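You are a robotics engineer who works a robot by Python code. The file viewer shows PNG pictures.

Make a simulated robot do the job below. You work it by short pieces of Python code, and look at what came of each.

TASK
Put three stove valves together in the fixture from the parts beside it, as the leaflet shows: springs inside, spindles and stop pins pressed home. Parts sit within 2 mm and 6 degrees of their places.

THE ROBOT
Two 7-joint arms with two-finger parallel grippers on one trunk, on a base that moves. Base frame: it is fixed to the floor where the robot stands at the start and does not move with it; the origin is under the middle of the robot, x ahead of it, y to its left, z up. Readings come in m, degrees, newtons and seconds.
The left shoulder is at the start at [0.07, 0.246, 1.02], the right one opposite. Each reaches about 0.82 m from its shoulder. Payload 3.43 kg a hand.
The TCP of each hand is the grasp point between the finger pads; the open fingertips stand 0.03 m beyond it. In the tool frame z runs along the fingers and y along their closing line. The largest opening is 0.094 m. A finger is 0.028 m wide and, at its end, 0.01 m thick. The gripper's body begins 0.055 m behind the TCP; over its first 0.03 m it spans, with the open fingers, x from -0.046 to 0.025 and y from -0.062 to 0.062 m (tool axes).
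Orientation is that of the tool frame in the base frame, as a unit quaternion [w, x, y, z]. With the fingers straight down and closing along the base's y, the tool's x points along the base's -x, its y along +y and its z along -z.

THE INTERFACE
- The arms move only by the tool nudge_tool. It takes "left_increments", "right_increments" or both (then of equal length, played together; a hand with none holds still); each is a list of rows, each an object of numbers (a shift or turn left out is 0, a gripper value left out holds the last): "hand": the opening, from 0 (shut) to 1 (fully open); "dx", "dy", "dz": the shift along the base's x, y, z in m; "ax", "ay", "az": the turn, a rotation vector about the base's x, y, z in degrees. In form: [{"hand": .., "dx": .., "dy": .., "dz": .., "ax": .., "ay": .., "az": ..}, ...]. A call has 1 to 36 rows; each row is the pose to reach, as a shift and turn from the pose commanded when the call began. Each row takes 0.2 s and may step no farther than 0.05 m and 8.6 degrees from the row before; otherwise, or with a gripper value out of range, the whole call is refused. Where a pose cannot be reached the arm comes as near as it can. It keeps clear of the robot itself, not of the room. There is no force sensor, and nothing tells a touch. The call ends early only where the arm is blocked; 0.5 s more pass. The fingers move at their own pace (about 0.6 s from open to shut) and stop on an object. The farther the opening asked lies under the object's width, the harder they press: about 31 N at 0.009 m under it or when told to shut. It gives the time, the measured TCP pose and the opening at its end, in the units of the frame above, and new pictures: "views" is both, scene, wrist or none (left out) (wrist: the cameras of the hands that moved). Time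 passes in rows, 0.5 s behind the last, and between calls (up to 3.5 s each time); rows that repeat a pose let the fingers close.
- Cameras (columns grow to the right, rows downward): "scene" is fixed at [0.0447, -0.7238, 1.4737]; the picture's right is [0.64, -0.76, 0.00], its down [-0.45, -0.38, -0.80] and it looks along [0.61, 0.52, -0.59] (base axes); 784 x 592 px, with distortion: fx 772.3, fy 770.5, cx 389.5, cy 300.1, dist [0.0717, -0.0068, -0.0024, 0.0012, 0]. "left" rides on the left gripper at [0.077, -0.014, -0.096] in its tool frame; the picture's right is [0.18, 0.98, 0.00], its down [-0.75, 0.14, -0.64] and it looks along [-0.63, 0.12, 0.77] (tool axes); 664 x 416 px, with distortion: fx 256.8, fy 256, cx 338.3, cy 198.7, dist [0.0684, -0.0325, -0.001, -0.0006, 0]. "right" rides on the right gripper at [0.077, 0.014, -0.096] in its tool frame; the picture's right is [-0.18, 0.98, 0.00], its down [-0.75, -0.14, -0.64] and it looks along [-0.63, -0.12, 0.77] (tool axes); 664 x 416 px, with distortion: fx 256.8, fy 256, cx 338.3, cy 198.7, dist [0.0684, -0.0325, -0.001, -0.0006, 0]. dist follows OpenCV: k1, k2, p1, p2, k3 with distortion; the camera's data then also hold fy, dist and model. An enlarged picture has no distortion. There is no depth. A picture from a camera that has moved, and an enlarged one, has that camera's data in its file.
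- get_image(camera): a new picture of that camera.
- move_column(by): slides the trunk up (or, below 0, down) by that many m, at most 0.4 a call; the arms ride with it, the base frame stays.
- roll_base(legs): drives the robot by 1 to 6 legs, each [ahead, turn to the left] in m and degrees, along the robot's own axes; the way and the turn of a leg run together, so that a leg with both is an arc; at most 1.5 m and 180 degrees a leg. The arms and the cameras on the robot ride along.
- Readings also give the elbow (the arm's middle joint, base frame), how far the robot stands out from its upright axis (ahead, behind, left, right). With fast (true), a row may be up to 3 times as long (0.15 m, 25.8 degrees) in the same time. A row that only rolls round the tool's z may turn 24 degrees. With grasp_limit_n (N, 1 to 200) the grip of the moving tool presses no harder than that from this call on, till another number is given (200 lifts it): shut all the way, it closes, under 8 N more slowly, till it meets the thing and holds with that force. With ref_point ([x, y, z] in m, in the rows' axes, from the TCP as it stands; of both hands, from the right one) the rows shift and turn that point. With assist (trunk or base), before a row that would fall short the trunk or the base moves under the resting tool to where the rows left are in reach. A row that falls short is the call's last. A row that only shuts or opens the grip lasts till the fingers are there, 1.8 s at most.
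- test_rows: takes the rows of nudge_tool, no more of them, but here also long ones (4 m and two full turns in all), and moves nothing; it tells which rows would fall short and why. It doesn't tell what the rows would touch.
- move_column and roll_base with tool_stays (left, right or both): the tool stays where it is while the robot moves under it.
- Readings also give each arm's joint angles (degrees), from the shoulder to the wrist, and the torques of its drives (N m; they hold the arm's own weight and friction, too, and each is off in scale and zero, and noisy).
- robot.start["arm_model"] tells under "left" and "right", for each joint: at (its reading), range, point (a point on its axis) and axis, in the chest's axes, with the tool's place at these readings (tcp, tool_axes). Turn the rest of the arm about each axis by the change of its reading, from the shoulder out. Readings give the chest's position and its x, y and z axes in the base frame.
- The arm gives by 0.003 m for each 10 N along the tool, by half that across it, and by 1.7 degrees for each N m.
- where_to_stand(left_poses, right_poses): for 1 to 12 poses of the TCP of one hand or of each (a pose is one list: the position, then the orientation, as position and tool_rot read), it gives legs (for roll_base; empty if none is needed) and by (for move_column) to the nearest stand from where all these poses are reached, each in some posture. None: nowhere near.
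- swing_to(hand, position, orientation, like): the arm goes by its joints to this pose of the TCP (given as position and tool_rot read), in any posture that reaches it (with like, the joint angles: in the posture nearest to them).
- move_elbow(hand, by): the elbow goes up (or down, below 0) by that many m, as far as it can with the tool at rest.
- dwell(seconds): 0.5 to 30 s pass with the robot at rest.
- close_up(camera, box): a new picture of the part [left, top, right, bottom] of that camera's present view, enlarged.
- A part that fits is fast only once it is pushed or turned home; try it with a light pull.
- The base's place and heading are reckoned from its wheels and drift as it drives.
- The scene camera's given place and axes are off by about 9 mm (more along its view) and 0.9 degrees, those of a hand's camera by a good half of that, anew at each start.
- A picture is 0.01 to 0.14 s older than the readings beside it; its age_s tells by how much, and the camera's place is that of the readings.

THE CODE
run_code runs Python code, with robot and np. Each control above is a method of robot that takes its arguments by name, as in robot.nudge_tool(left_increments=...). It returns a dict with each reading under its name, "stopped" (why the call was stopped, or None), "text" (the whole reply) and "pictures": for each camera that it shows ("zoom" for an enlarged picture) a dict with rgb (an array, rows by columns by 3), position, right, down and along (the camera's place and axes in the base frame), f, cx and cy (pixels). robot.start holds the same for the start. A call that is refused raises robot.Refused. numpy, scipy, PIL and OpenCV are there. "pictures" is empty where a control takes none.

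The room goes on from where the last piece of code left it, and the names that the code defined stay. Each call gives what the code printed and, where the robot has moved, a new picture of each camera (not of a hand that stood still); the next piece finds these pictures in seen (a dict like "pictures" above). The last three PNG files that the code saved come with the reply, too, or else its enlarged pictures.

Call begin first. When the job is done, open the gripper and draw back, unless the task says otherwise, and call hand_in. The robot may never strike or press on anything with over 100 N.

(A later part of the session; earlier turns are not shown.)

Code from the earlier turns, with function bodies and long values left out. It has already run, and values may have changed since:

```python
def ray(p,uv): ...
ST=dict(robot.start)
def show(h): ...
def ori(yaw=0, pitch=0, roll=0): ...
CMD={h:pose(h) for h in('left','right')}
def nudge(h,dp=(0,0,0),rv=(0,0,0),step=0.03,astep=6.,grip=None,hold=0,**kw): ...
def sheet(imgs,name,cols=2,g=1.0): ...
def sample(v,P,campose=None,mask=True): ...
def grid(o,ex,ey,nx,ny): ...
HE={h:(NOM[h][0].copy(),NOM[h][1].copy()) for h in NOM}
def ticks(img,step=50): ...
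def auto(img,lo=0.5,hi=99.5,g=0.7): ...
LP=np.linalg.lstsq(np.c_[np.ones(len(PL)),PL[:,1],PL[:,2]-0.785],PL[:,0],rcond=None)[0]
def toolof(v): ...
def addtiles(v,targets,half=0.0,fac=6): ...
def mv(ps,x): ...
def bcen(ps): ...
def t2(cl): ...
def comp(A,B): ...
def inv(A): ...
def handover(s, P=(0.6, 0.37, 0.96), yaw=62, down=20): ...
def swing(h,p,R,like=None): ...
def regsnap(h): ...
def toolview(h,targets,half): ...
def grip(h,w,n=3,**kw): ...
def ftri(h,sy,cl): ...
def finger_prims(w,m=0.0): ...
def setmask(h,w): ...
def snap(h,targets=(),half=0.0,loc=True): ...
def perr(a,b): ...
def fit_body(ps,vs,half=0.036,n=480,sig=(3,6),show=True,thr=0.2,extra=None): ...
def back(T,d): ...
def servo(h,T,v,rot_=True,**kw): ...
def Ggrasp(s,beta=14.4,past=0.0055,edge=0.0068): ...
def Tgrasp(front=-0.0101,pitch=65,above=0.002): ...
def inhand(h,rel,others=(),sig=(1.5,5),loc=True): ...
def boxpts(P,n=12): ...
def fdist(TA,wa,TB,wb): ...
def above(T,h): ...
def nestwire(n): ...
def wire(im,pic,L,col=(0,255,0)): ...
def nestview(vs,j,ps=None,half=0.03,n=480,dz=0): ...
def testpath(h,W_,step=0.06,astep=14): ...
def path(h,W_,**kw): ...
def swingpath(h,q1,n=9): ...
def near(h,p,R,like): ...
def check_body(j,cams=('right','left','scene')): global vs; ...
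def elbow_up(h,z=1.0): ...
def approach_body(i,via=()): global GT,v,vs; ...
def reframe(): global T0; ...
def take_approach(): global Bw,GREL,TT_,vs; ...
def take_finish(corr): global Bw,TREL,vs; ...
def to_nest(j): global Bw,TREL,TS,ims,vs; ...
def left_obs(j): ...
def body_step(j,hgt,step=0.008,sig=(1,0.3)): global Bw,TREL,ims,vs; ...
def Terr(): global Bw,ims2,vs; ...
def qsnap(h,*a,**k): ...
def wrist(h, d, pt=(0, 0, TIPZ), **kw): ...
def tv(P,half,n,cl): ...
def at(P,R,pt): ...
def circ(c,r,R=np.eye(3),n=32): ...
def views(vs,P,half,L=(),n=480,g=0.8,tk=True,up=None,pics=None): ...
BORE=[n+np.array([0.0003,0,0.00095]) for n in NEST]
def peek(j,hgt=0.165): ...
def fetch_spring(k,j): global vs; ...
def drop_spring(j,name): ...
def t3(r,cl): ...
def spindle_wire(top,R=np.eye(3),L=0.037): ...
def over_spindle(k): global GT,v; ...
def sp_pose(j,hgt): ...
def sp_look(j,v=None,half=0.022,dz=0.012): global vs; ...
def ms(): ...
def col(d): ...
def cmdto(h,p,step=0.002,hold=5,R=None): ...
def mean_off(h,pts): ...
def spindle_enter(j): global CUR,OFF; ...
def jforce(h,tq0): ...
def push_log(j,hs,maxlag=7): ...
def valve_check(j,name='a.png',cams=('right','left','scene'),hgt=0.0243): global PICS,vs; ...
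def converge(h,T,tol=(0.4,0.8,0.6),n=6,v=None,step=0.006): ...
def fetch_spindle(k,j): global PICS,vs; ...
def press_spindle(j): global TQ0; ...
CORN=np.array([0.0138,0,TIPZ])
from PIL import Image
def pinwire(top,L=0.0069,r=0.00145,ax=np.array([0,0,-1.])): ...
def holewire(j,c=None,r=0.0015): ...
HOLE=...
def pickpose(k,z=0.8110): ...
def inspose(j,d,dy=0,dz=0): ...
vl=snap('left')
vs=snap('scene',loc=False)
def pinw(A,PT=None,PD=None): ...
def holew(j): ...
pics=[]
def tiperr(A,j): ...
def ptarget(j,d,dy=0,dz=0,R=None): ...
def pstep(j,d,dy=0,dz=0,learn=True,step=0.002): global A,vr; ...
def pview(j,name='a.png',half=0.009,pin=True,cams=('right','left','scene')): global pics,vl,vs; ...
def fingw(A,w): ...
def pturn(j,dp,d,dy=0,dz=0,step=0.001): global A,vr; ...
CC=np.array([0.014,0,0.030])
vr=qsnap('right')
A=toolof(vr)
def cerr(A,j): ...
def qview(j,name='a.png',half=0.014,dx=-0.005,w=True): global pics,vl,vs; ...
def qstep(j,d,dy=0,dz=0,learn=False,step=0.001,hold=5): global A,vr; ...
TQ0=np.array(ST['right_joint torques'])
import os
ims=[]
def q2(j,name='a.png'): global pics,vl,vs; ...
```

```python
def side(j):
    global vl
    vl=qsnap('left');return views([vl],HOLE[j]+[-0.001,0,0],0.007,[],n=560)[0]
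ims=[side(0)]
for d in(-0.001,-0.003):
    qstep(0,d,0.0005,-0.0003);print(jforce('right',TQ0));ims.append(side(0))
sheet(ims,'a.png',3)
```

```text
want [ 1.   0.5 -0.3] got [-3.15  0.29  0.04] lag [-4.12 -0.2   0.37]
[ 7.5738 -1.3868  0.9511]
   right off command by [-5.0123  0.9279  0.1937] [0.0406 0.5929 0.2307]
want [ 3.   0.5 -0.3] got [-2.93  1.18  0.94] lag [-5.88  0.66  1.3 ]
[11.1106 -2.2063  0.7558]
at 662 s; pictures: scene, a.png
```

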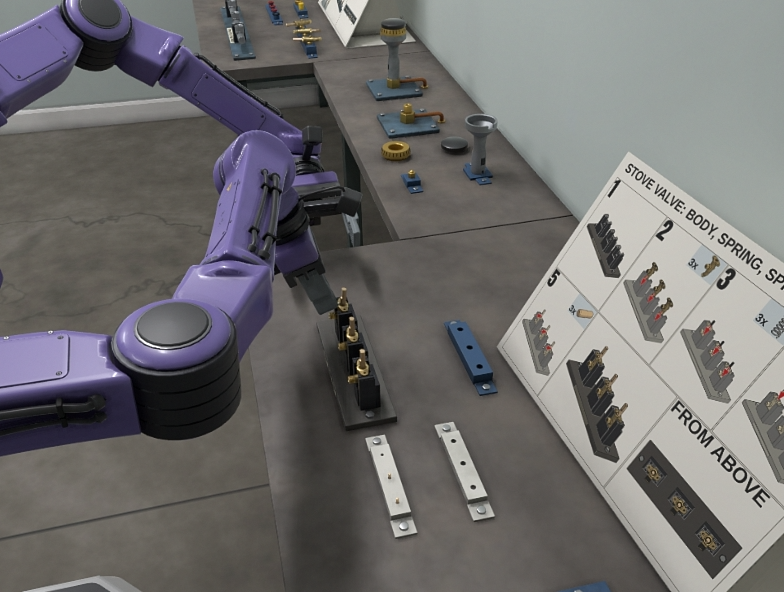

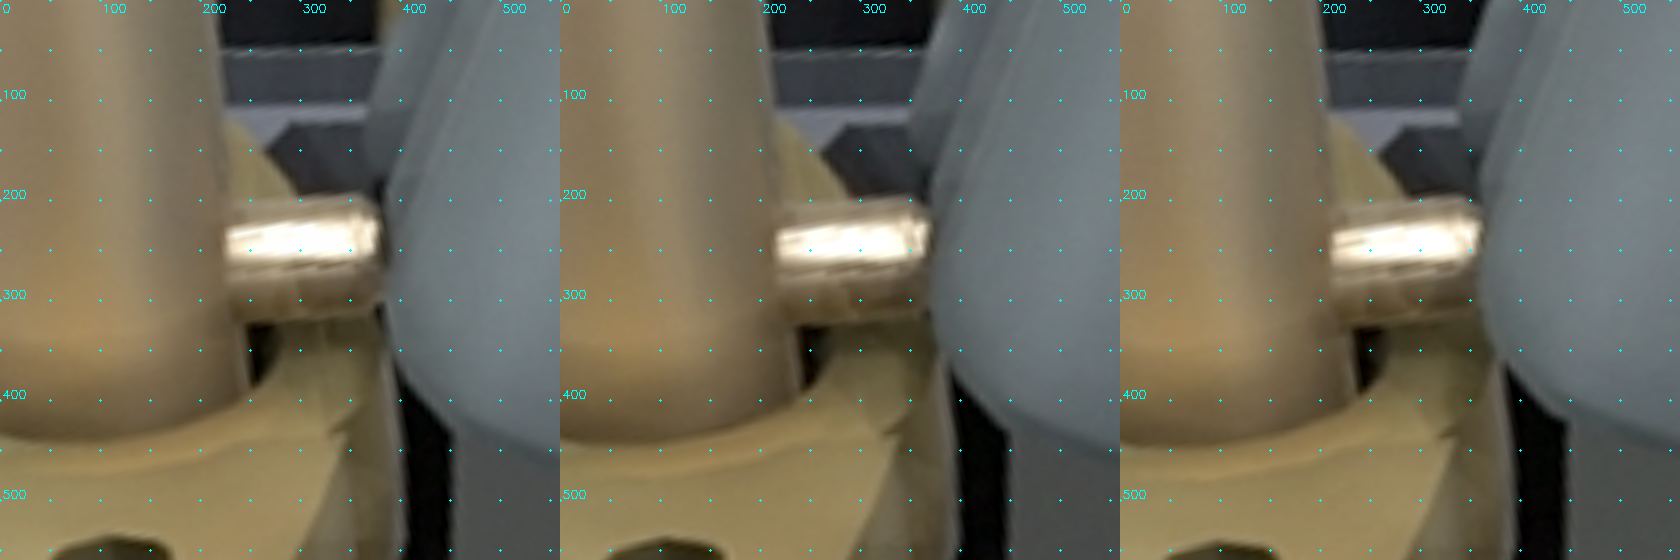

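```python
ims=[]
for d,dz in((-0.0045,-0.0016),(-0.0065,-0.002),(-0.0085,-0.0022)):
    qstep(0,d,0.0003,dz);print(jforce('right',TQ0));ims.append(side(0))
    e=cerr(A,0)
    if e[0]>-1.8 or abs(e[2]-0.3)>1.3: break
ims+=views([vr,vl,snap('scene',loc=False)],BORE[0]+[0,0,-0.003],0.033,[],n=560)
sheet(ims,'a.png',3)
```

```text
right off command by [-6.4455  0.9954  0.941 ] [0.2187 0.7719 0.2622]
want [ 4.5  0.3 -1.6] got [-2.83  1.11  0.29] lag [-7.26  0.77  1.95]
[13.6345 -4.3026  0.722 ]
   right off command by [-6.9851  0.1817  1.7794] [0.0587 0.9563 0.1236]
want [ 6.5  0.3 -2. ] got [-2.52  1.34  0.05] lag [-8.92  1.09  2.14]
[17.5535 -1.8946 -0.3518]
   right off command by [-8.8066  0.0922  2.0806] [0.0874 1.2244 0.1656]
want [ 8.5  0.3 -2.2] got [-2.52  1.18  0.28] lag [-10.95   0.85   2.55]
[20.5682 -3.0992  0.4167]
at 667 s; pictures: scene, a.png
```

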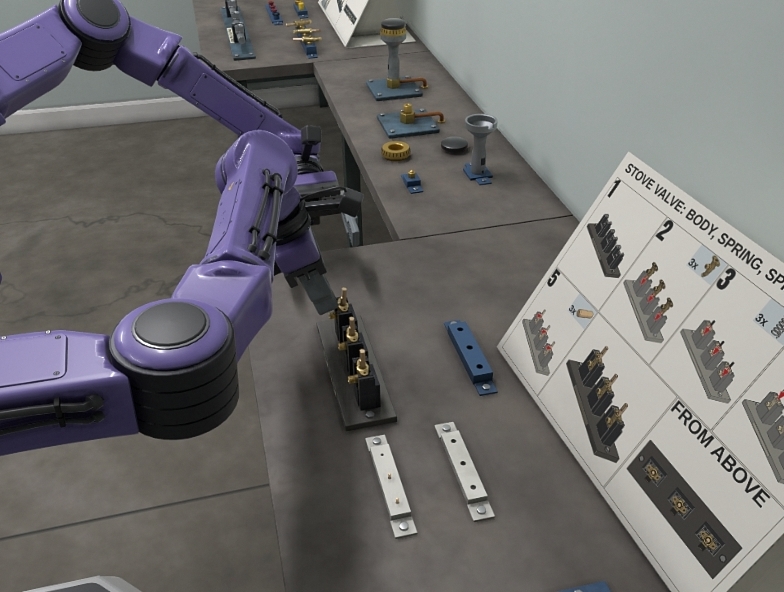

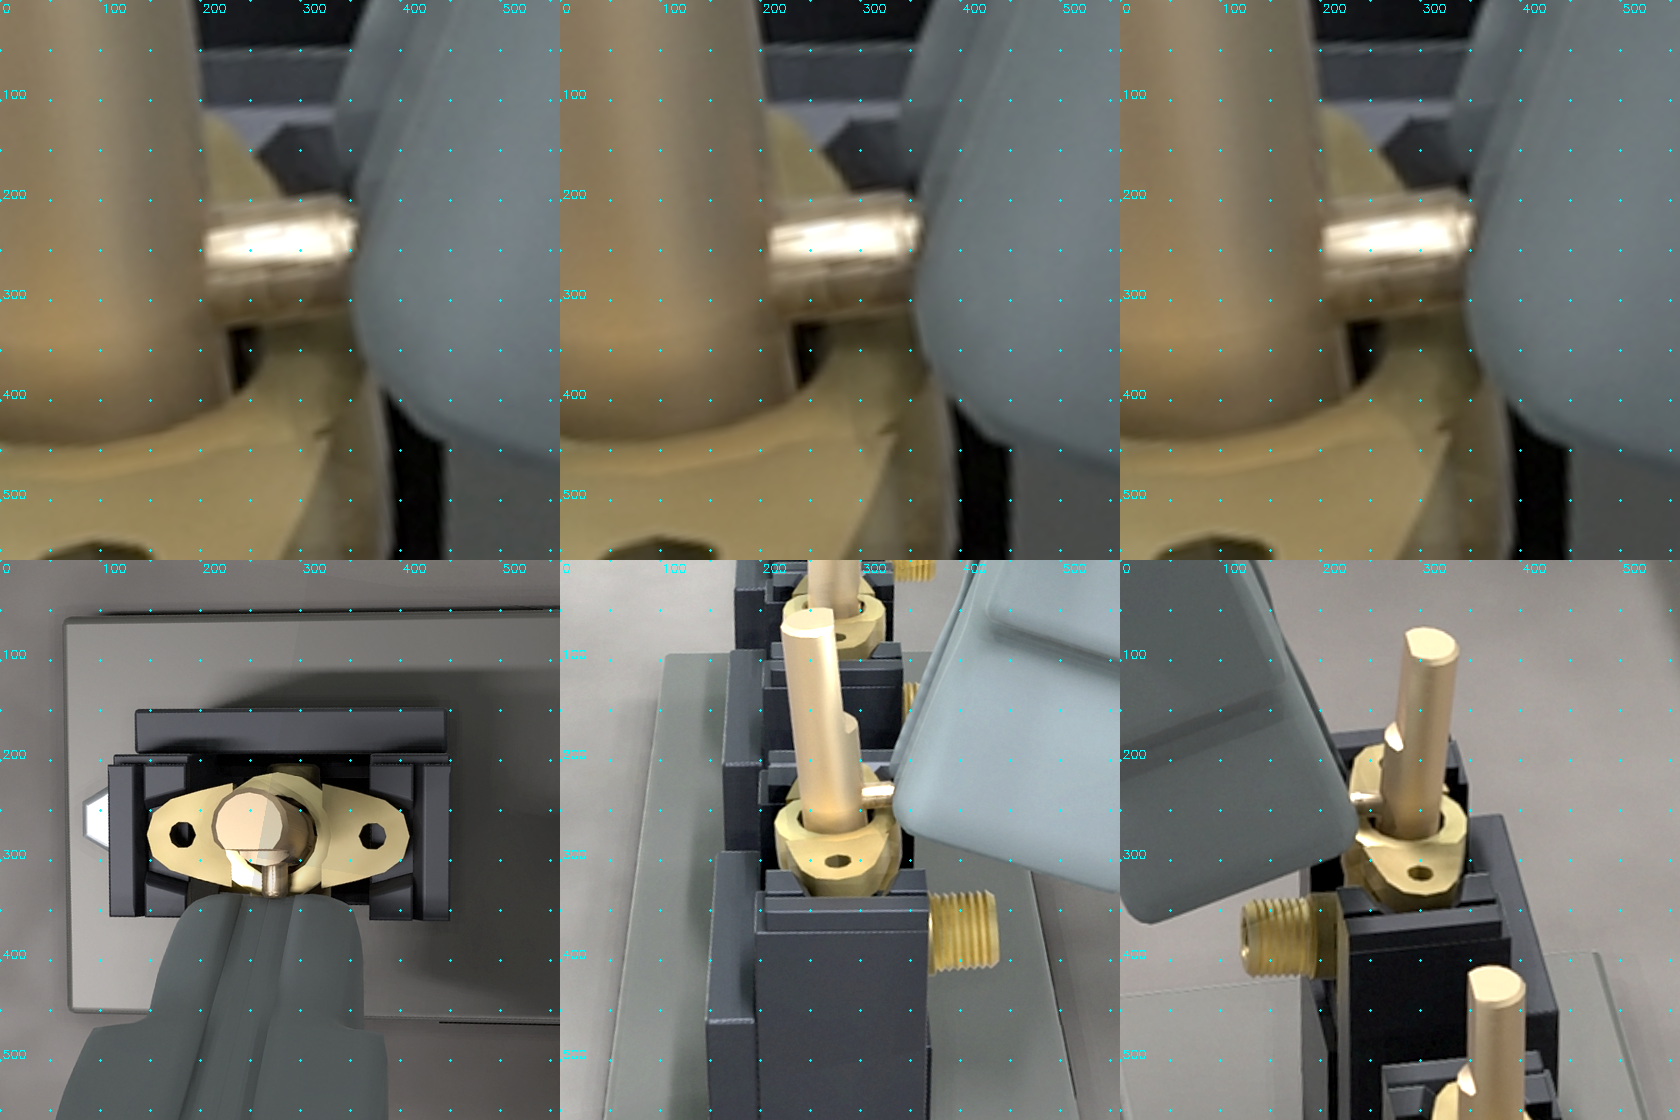

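```python
qstep(0,0.002,0.0004,-0.0004,step=0.002);qstep(0,0.010,0.0004,0.0,step=0.002)
q2(0)
print(LP)
```

```text
want [-2.   0.4 -0.4] got [-3.32  0.24 -0.08] lag [-1.72 -0.09 -0.07]
want [-10.    0.4   0. ] got [-9.61  0.17 -0.29] lag [ 0.31 -0.21 -0.37]
[ 0.7856 -0.0834  0.578 ]
at 671 s; pictures: scene, right, a.png
```

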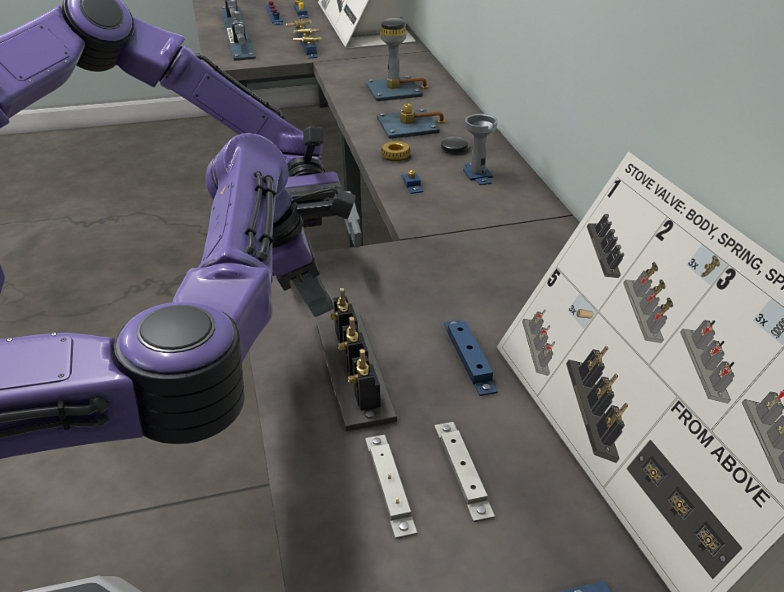

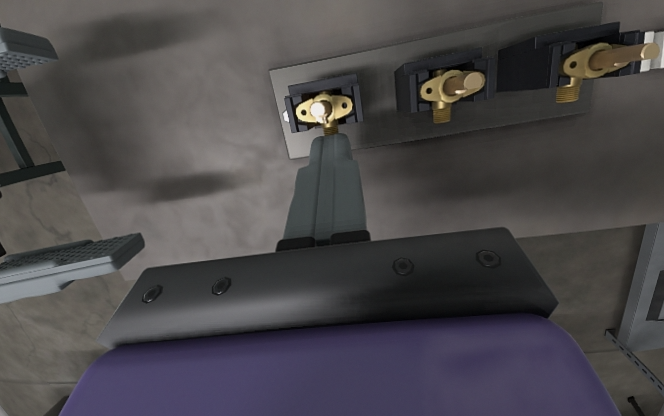

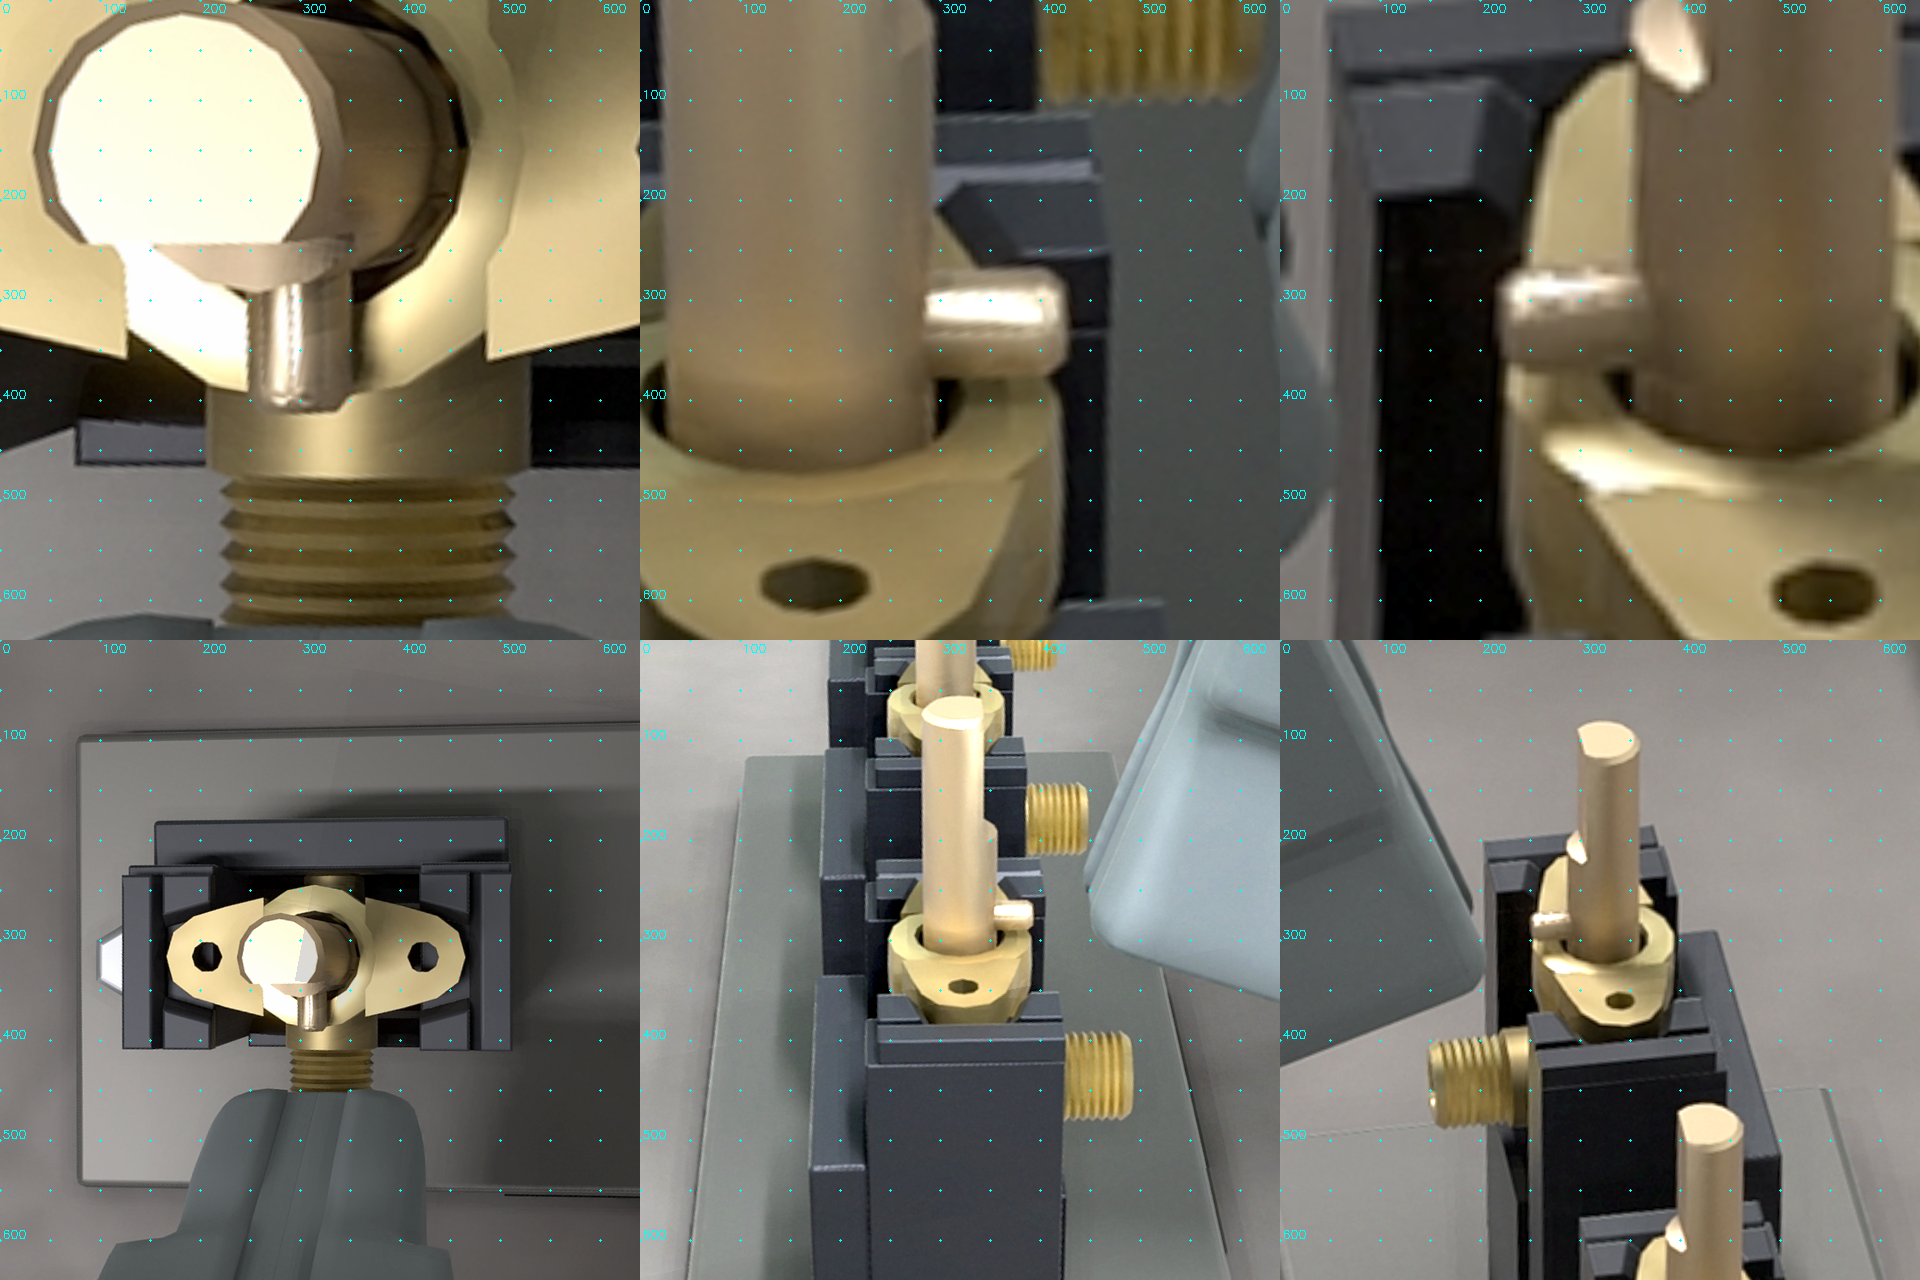

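```python
RT_=ori(0,10,180)
HOLE[0]=HOLE[0]+np.array([0.0001,0.0005,0])
T=at(HOLE[0]+[-0.009,0,0.0005],RT_,CC)
ok=path('right',[T],grip=0.009/0.094,step=0.003,astep=3,hold=5);assert ok
vr=qsnap('right');A=toolof(vr);OFFS=[A[0]-CMD['right'][0]]
for d in(0.007,0.005,0.003): qstep(0,d,0,-0.0004,True)
qstep(0,0.0012,0,-0.0006)
q2(0)
```

```text
want [-7.   0.  -0.4] got [-7.09 -0.05 -0.35] lag [-0.09 -0.04  0.05]
want [-5.   0.  -0.4] got [-5.2  -0.15 -0.67] lag [-0.2  -0.14 -0.27]
want [-3.   0.  -0.4] got [-3.61 -0.04 -1.11] lag [-0.63 -0.03 -0.72]
want [-1.2  0.  -0.6] got [-1.18 -0.01 -0.89] lag [ 0.04 -0.02 -0.28]
at 680 s; pictures: scene, right, a.png
```

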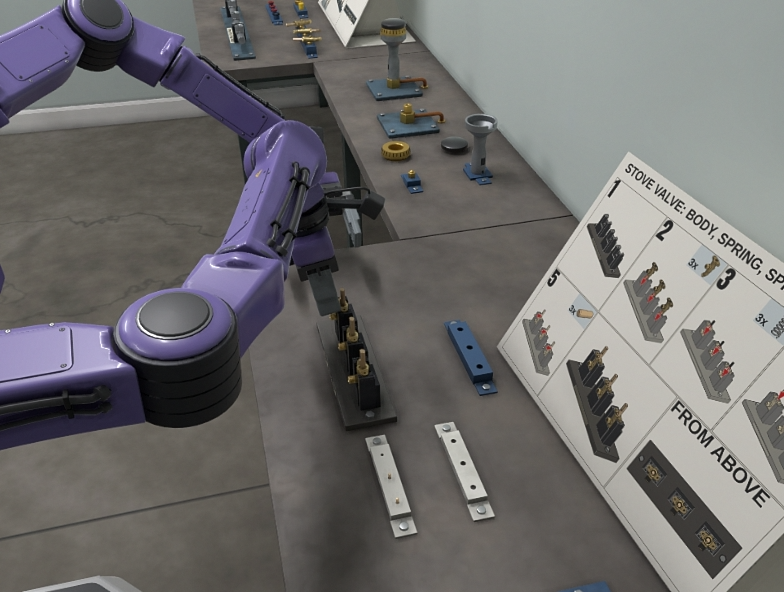

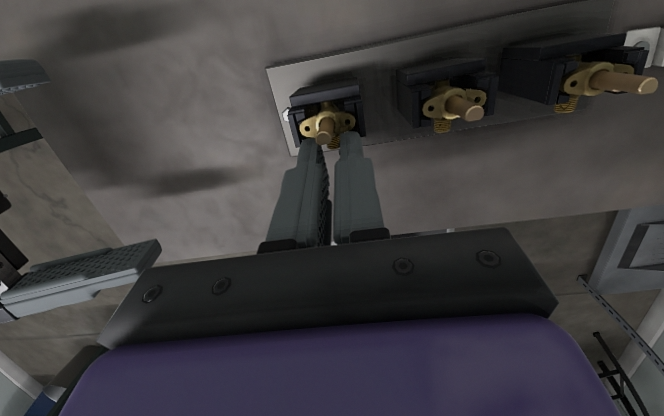

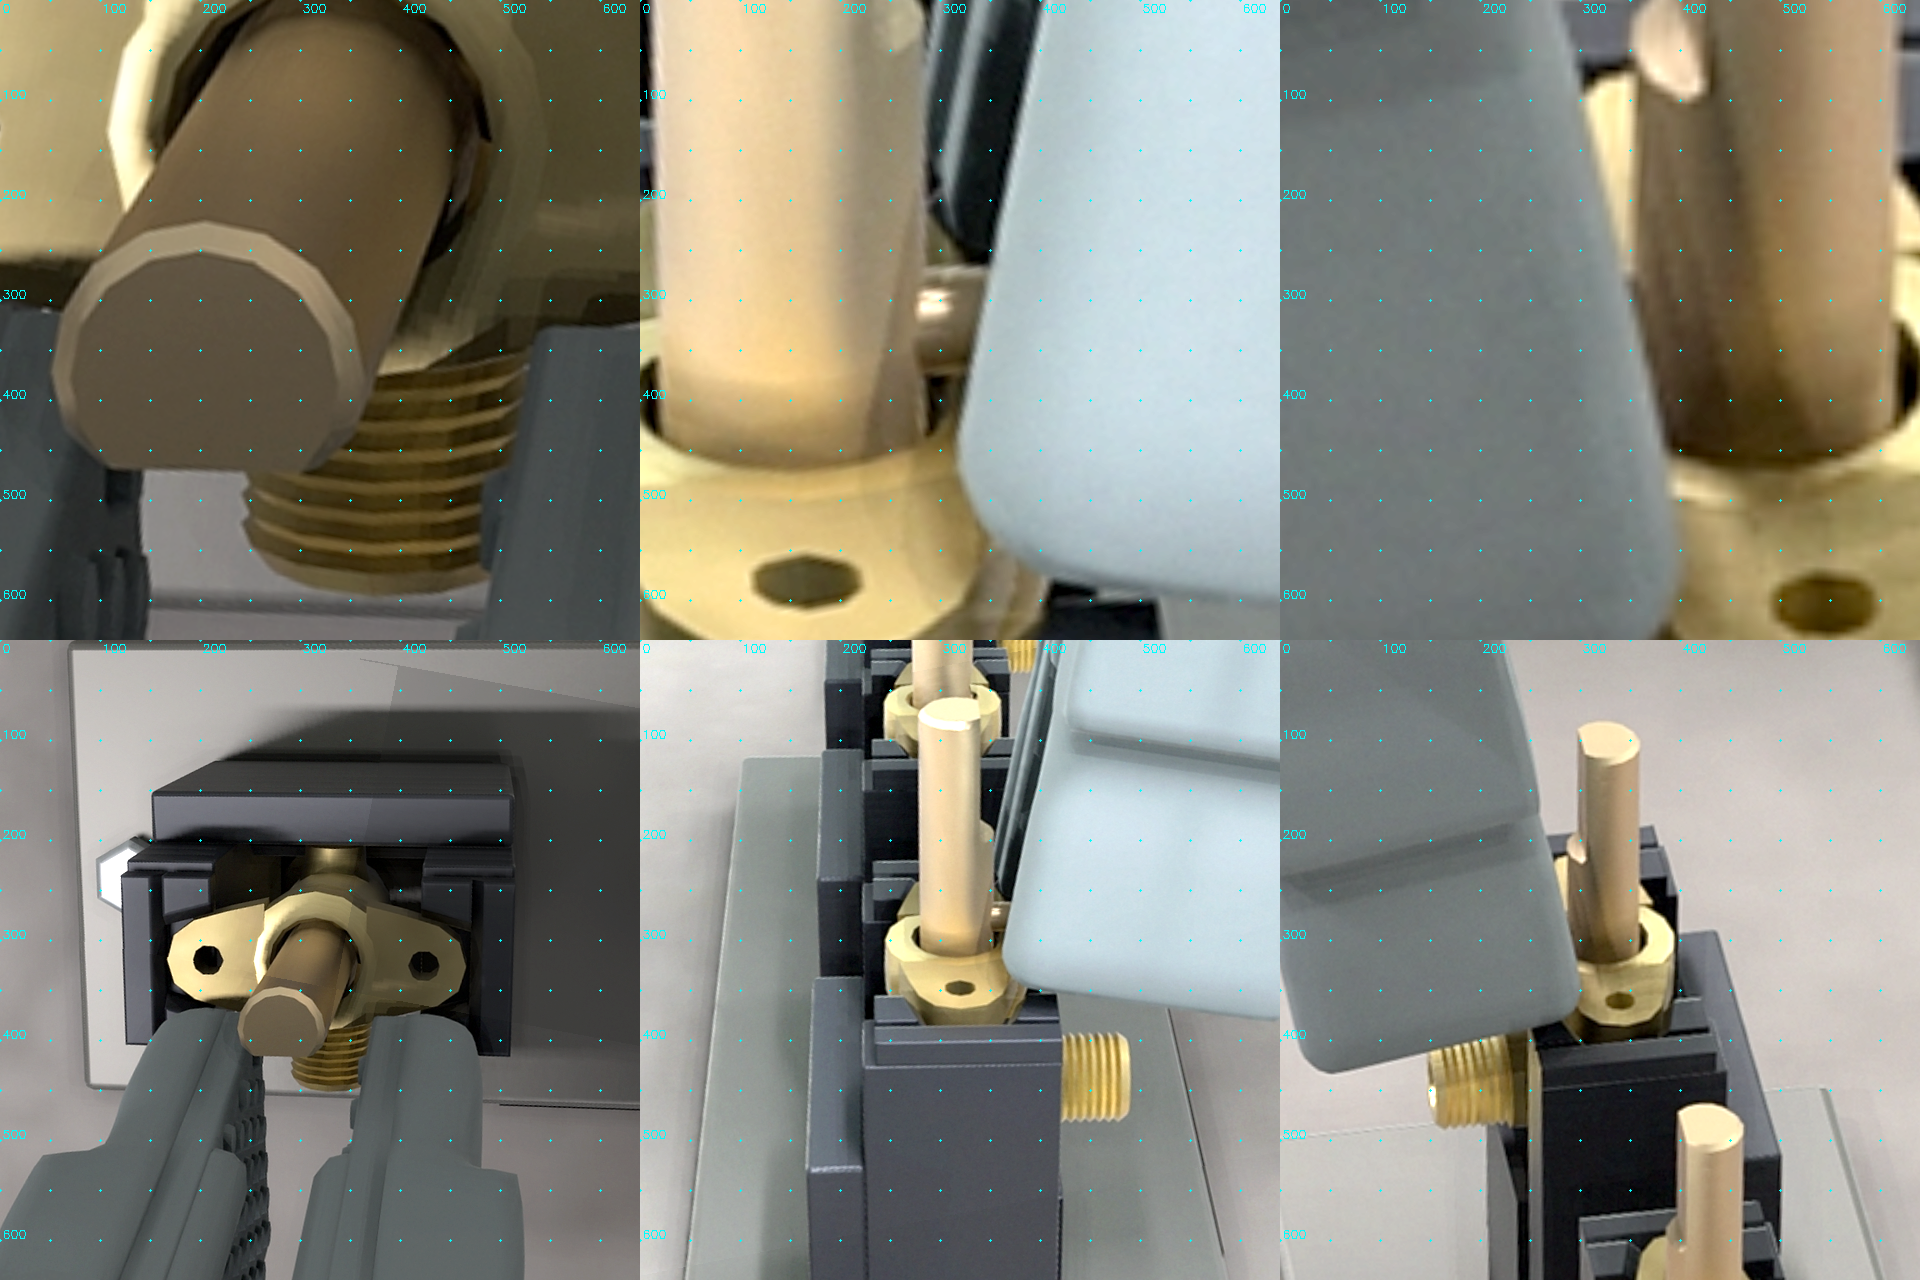

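```python
def side2(j,half=0.012):
    global vl
    vl=qsnap('left');return views([vl],HOLE[j]+[0.001,0,0.002],half,[],n=560)[0]
print(grip('right',0.0,n=6,grasp_limit_n=8))
ims=[side2(0)];TQ0=np.array(ST['right_joint torques'])
for d in(0.0028,0.0042):
    qstep(0,d,0,-0.0007);print(jforce('right',TQ0),ST['right_width']);ims.append(side2(0))
sheet(ims,'a.png',3)
```

```text
0.0026
want [-2.8  0.  -0.7] got [-1.85 -0.31 -1.07] lag [ 0.96 -0.31 -0.36]
[-1.7574 -2.5557  0.304 ] 0.0026
want [-4.2  0.  -0.7] got [-4.09 -0.46 -1.25] lag [ 0.1  -0.46 -0.56]
[-2.1828 -3.768   1.3195] 0.0026
at 684 s; pictures: scene, right, a.png
```

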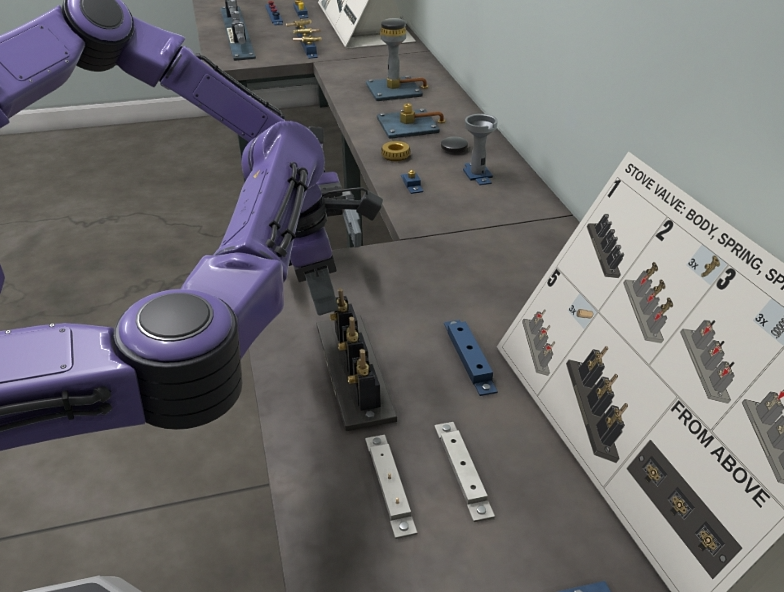

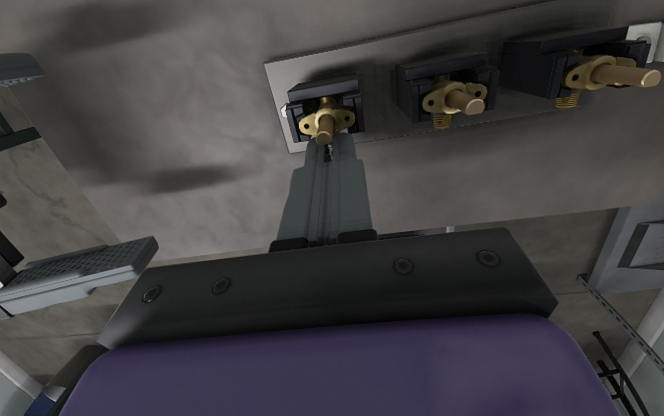

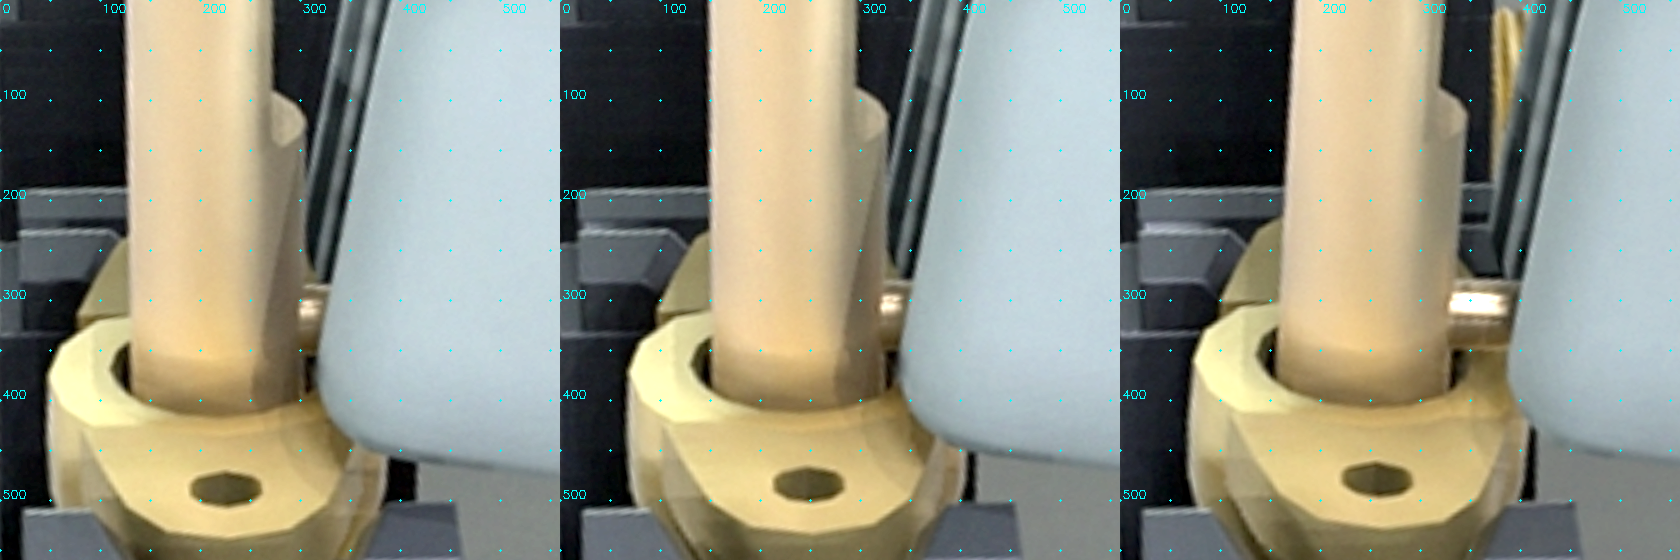

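```python
grip('right',0.010,n=4,grasp_limit_n=200)
qstep(0,0.011,0,0.0005,step=0.002)
q2(0)
```

```text
want [-11.    0.    0.5] got [-10.76  -0.69   0.25] lag [ 0.27 -0.7  -0.23]
at 687 s; pictures: scene, right, a.png
```

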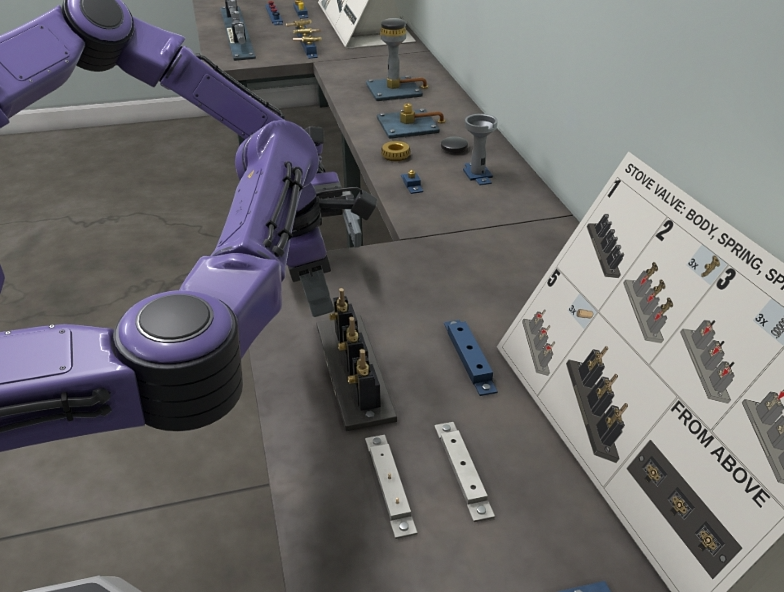

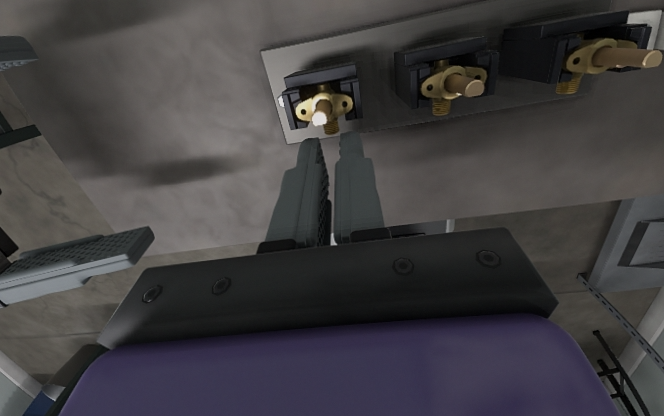

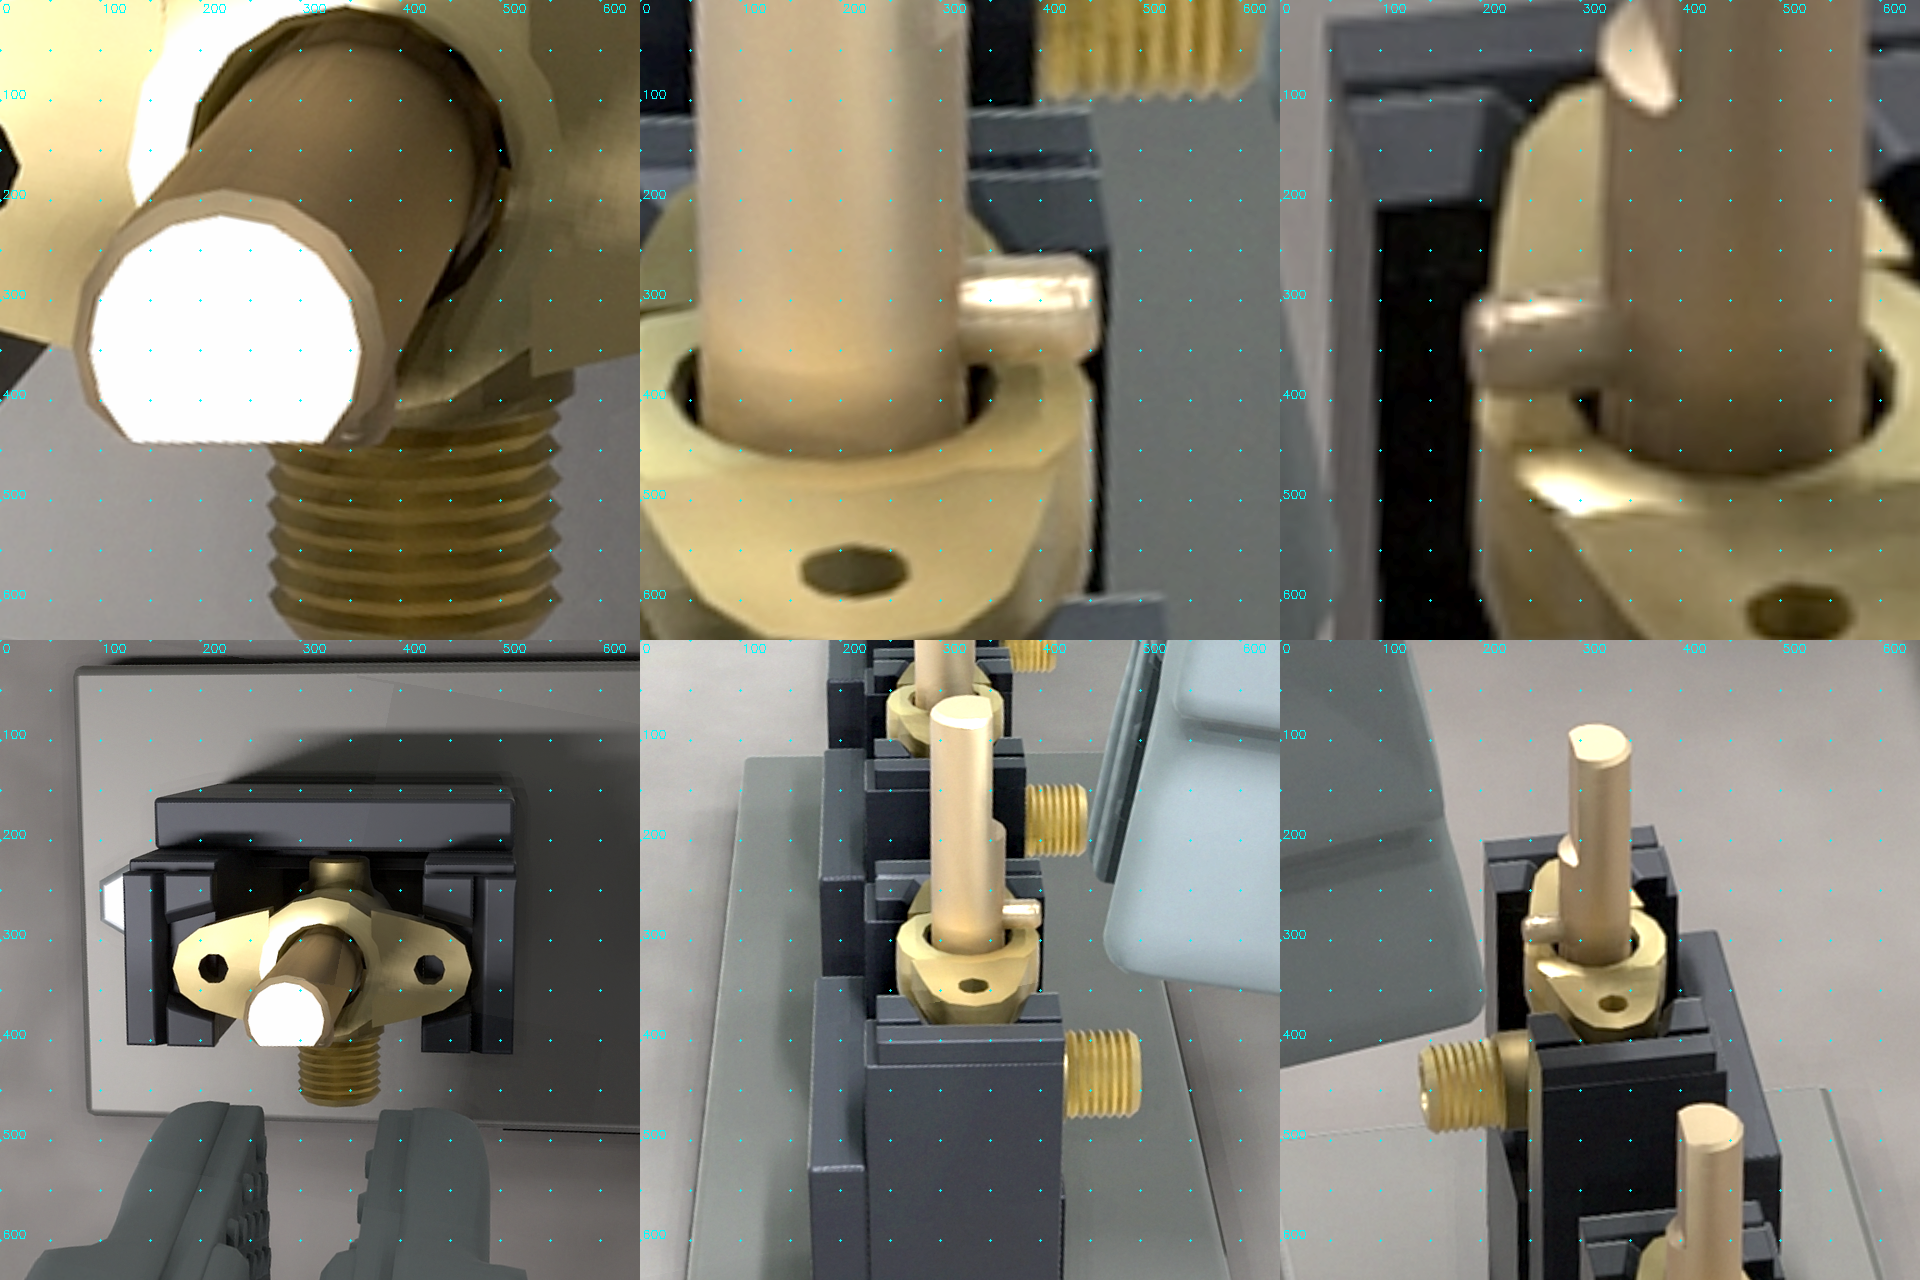

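```python
def leafpt(uv):
    o,d=ray(dict(vs['full'],position=vs['cam'][0],right=vs['cam'][1][:,0],down=vs['cam'][1][:,1],along=vs['cam'][1][:,2]),uv)
    n=np.array([1,-LP[1],-LP[2]]);c=LP[0]-LP[2]*0.785
    return o+d*(c-n@o)/(n@d)
LA=leafpt((680,505));LB=leafpt((600,400));print(LA,LB)
p0=np.array([0.53,0.06,0.93])
nudge('right',(-0.02,0,0.03),grip=0.06/0.094)
W_=[(p0,ori(0,30,180)),(p0,ori(0,35,90)),(p0,ori(0,35,0))]
Tl=at(LA+[-0.05,-0.014,0.025],ori(0,35,0),CORN);print(Tl[0])
print(testpath('right',W_+[(Tl[0]+[-0.08,0,0.02],Tl[1]),Tl]))
for x in(-0.014,0.014):
    P=Tl[0]+Tl[1]@np.array([x,0.04,0.03]);print(P,(LP[0]+LP[1]*P[1]+LP[2]*(P[2]-0.785)-P[0])*0.866)
print(Tl[0]+Tl[1]@HE['right'][0])
```

```text
[ 0.8401 -0.1283  0.8608] [0.8301 0.0205 0.865 ]
[ 0.7846 -0.1423  0.9177]
('every row is in reach', 25)
[ 0.8132 -0.1023  0.9012] 0.04156132306038278
[ 0.7903 -0.1023  0.8851] 0.05338507599474426
[ 0.6659 -0.1263  0.9556]
at 688 s; pictures: scene, right
```

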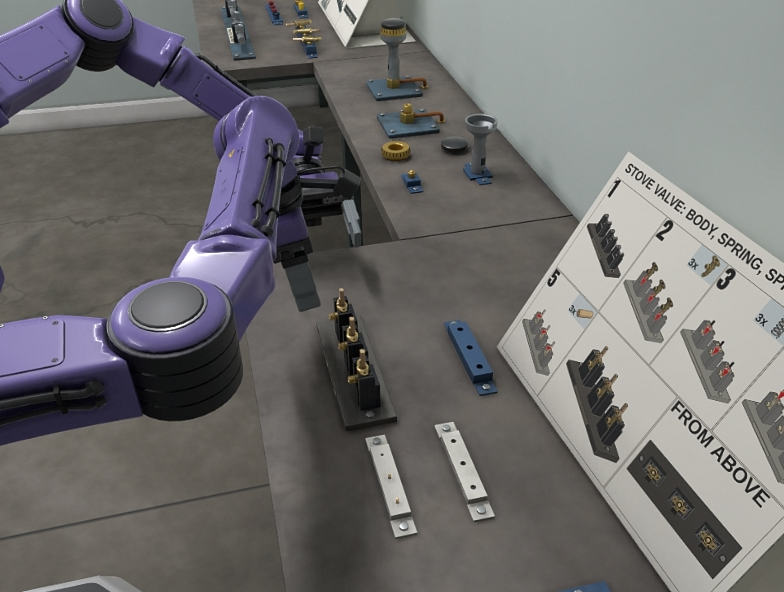

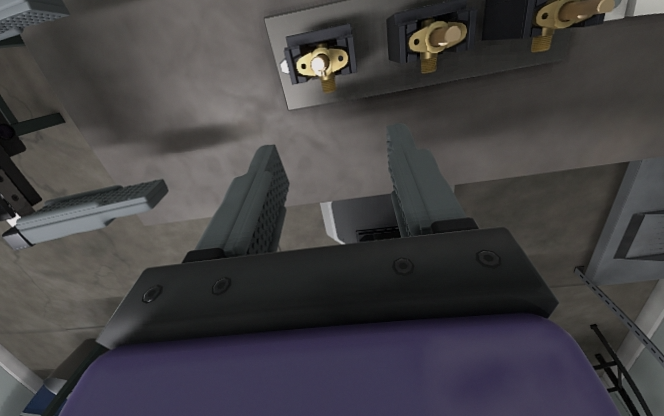

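```python
ok=path('right',W_+[(Tl[0]+[-0.08,0,0.02],Tl[1]),Tl],hold=2);show('right');assert ok
v=qsnap('right')
n_=np.array([1,-LP[1],-LP[2]]);n_/=np.linalg.norm(n_);ex=-np.array([LP[1],1,0]);ex/=np.linalg.norm(ex);up=np.cross(n_,-ex);up*=np.sign(up[2])
addtiles(v,[LA],0.02)
res=0.00003;N=1300
im,okm=sample(v,grid(LA-ex*res*N/2+up*res*N/2,ex*res,-up*res,N,N))
Image.fromarray(ticks(auto(im.astype(np.uint8)))).save('a.png')
```

```text
right p [ 0.7839 -0.1429  0.9181] x [-0.82   0.003 -0.572] y [ 0.005  1.    -0.002] z [ 0.572 -0.004 -0.82 ] w 0.0598 q [103.5, 37.7, 63.0, 60.0, 80.7, 54.6, -170.8]
at 702 s; pictures: scene, right, a.png
```

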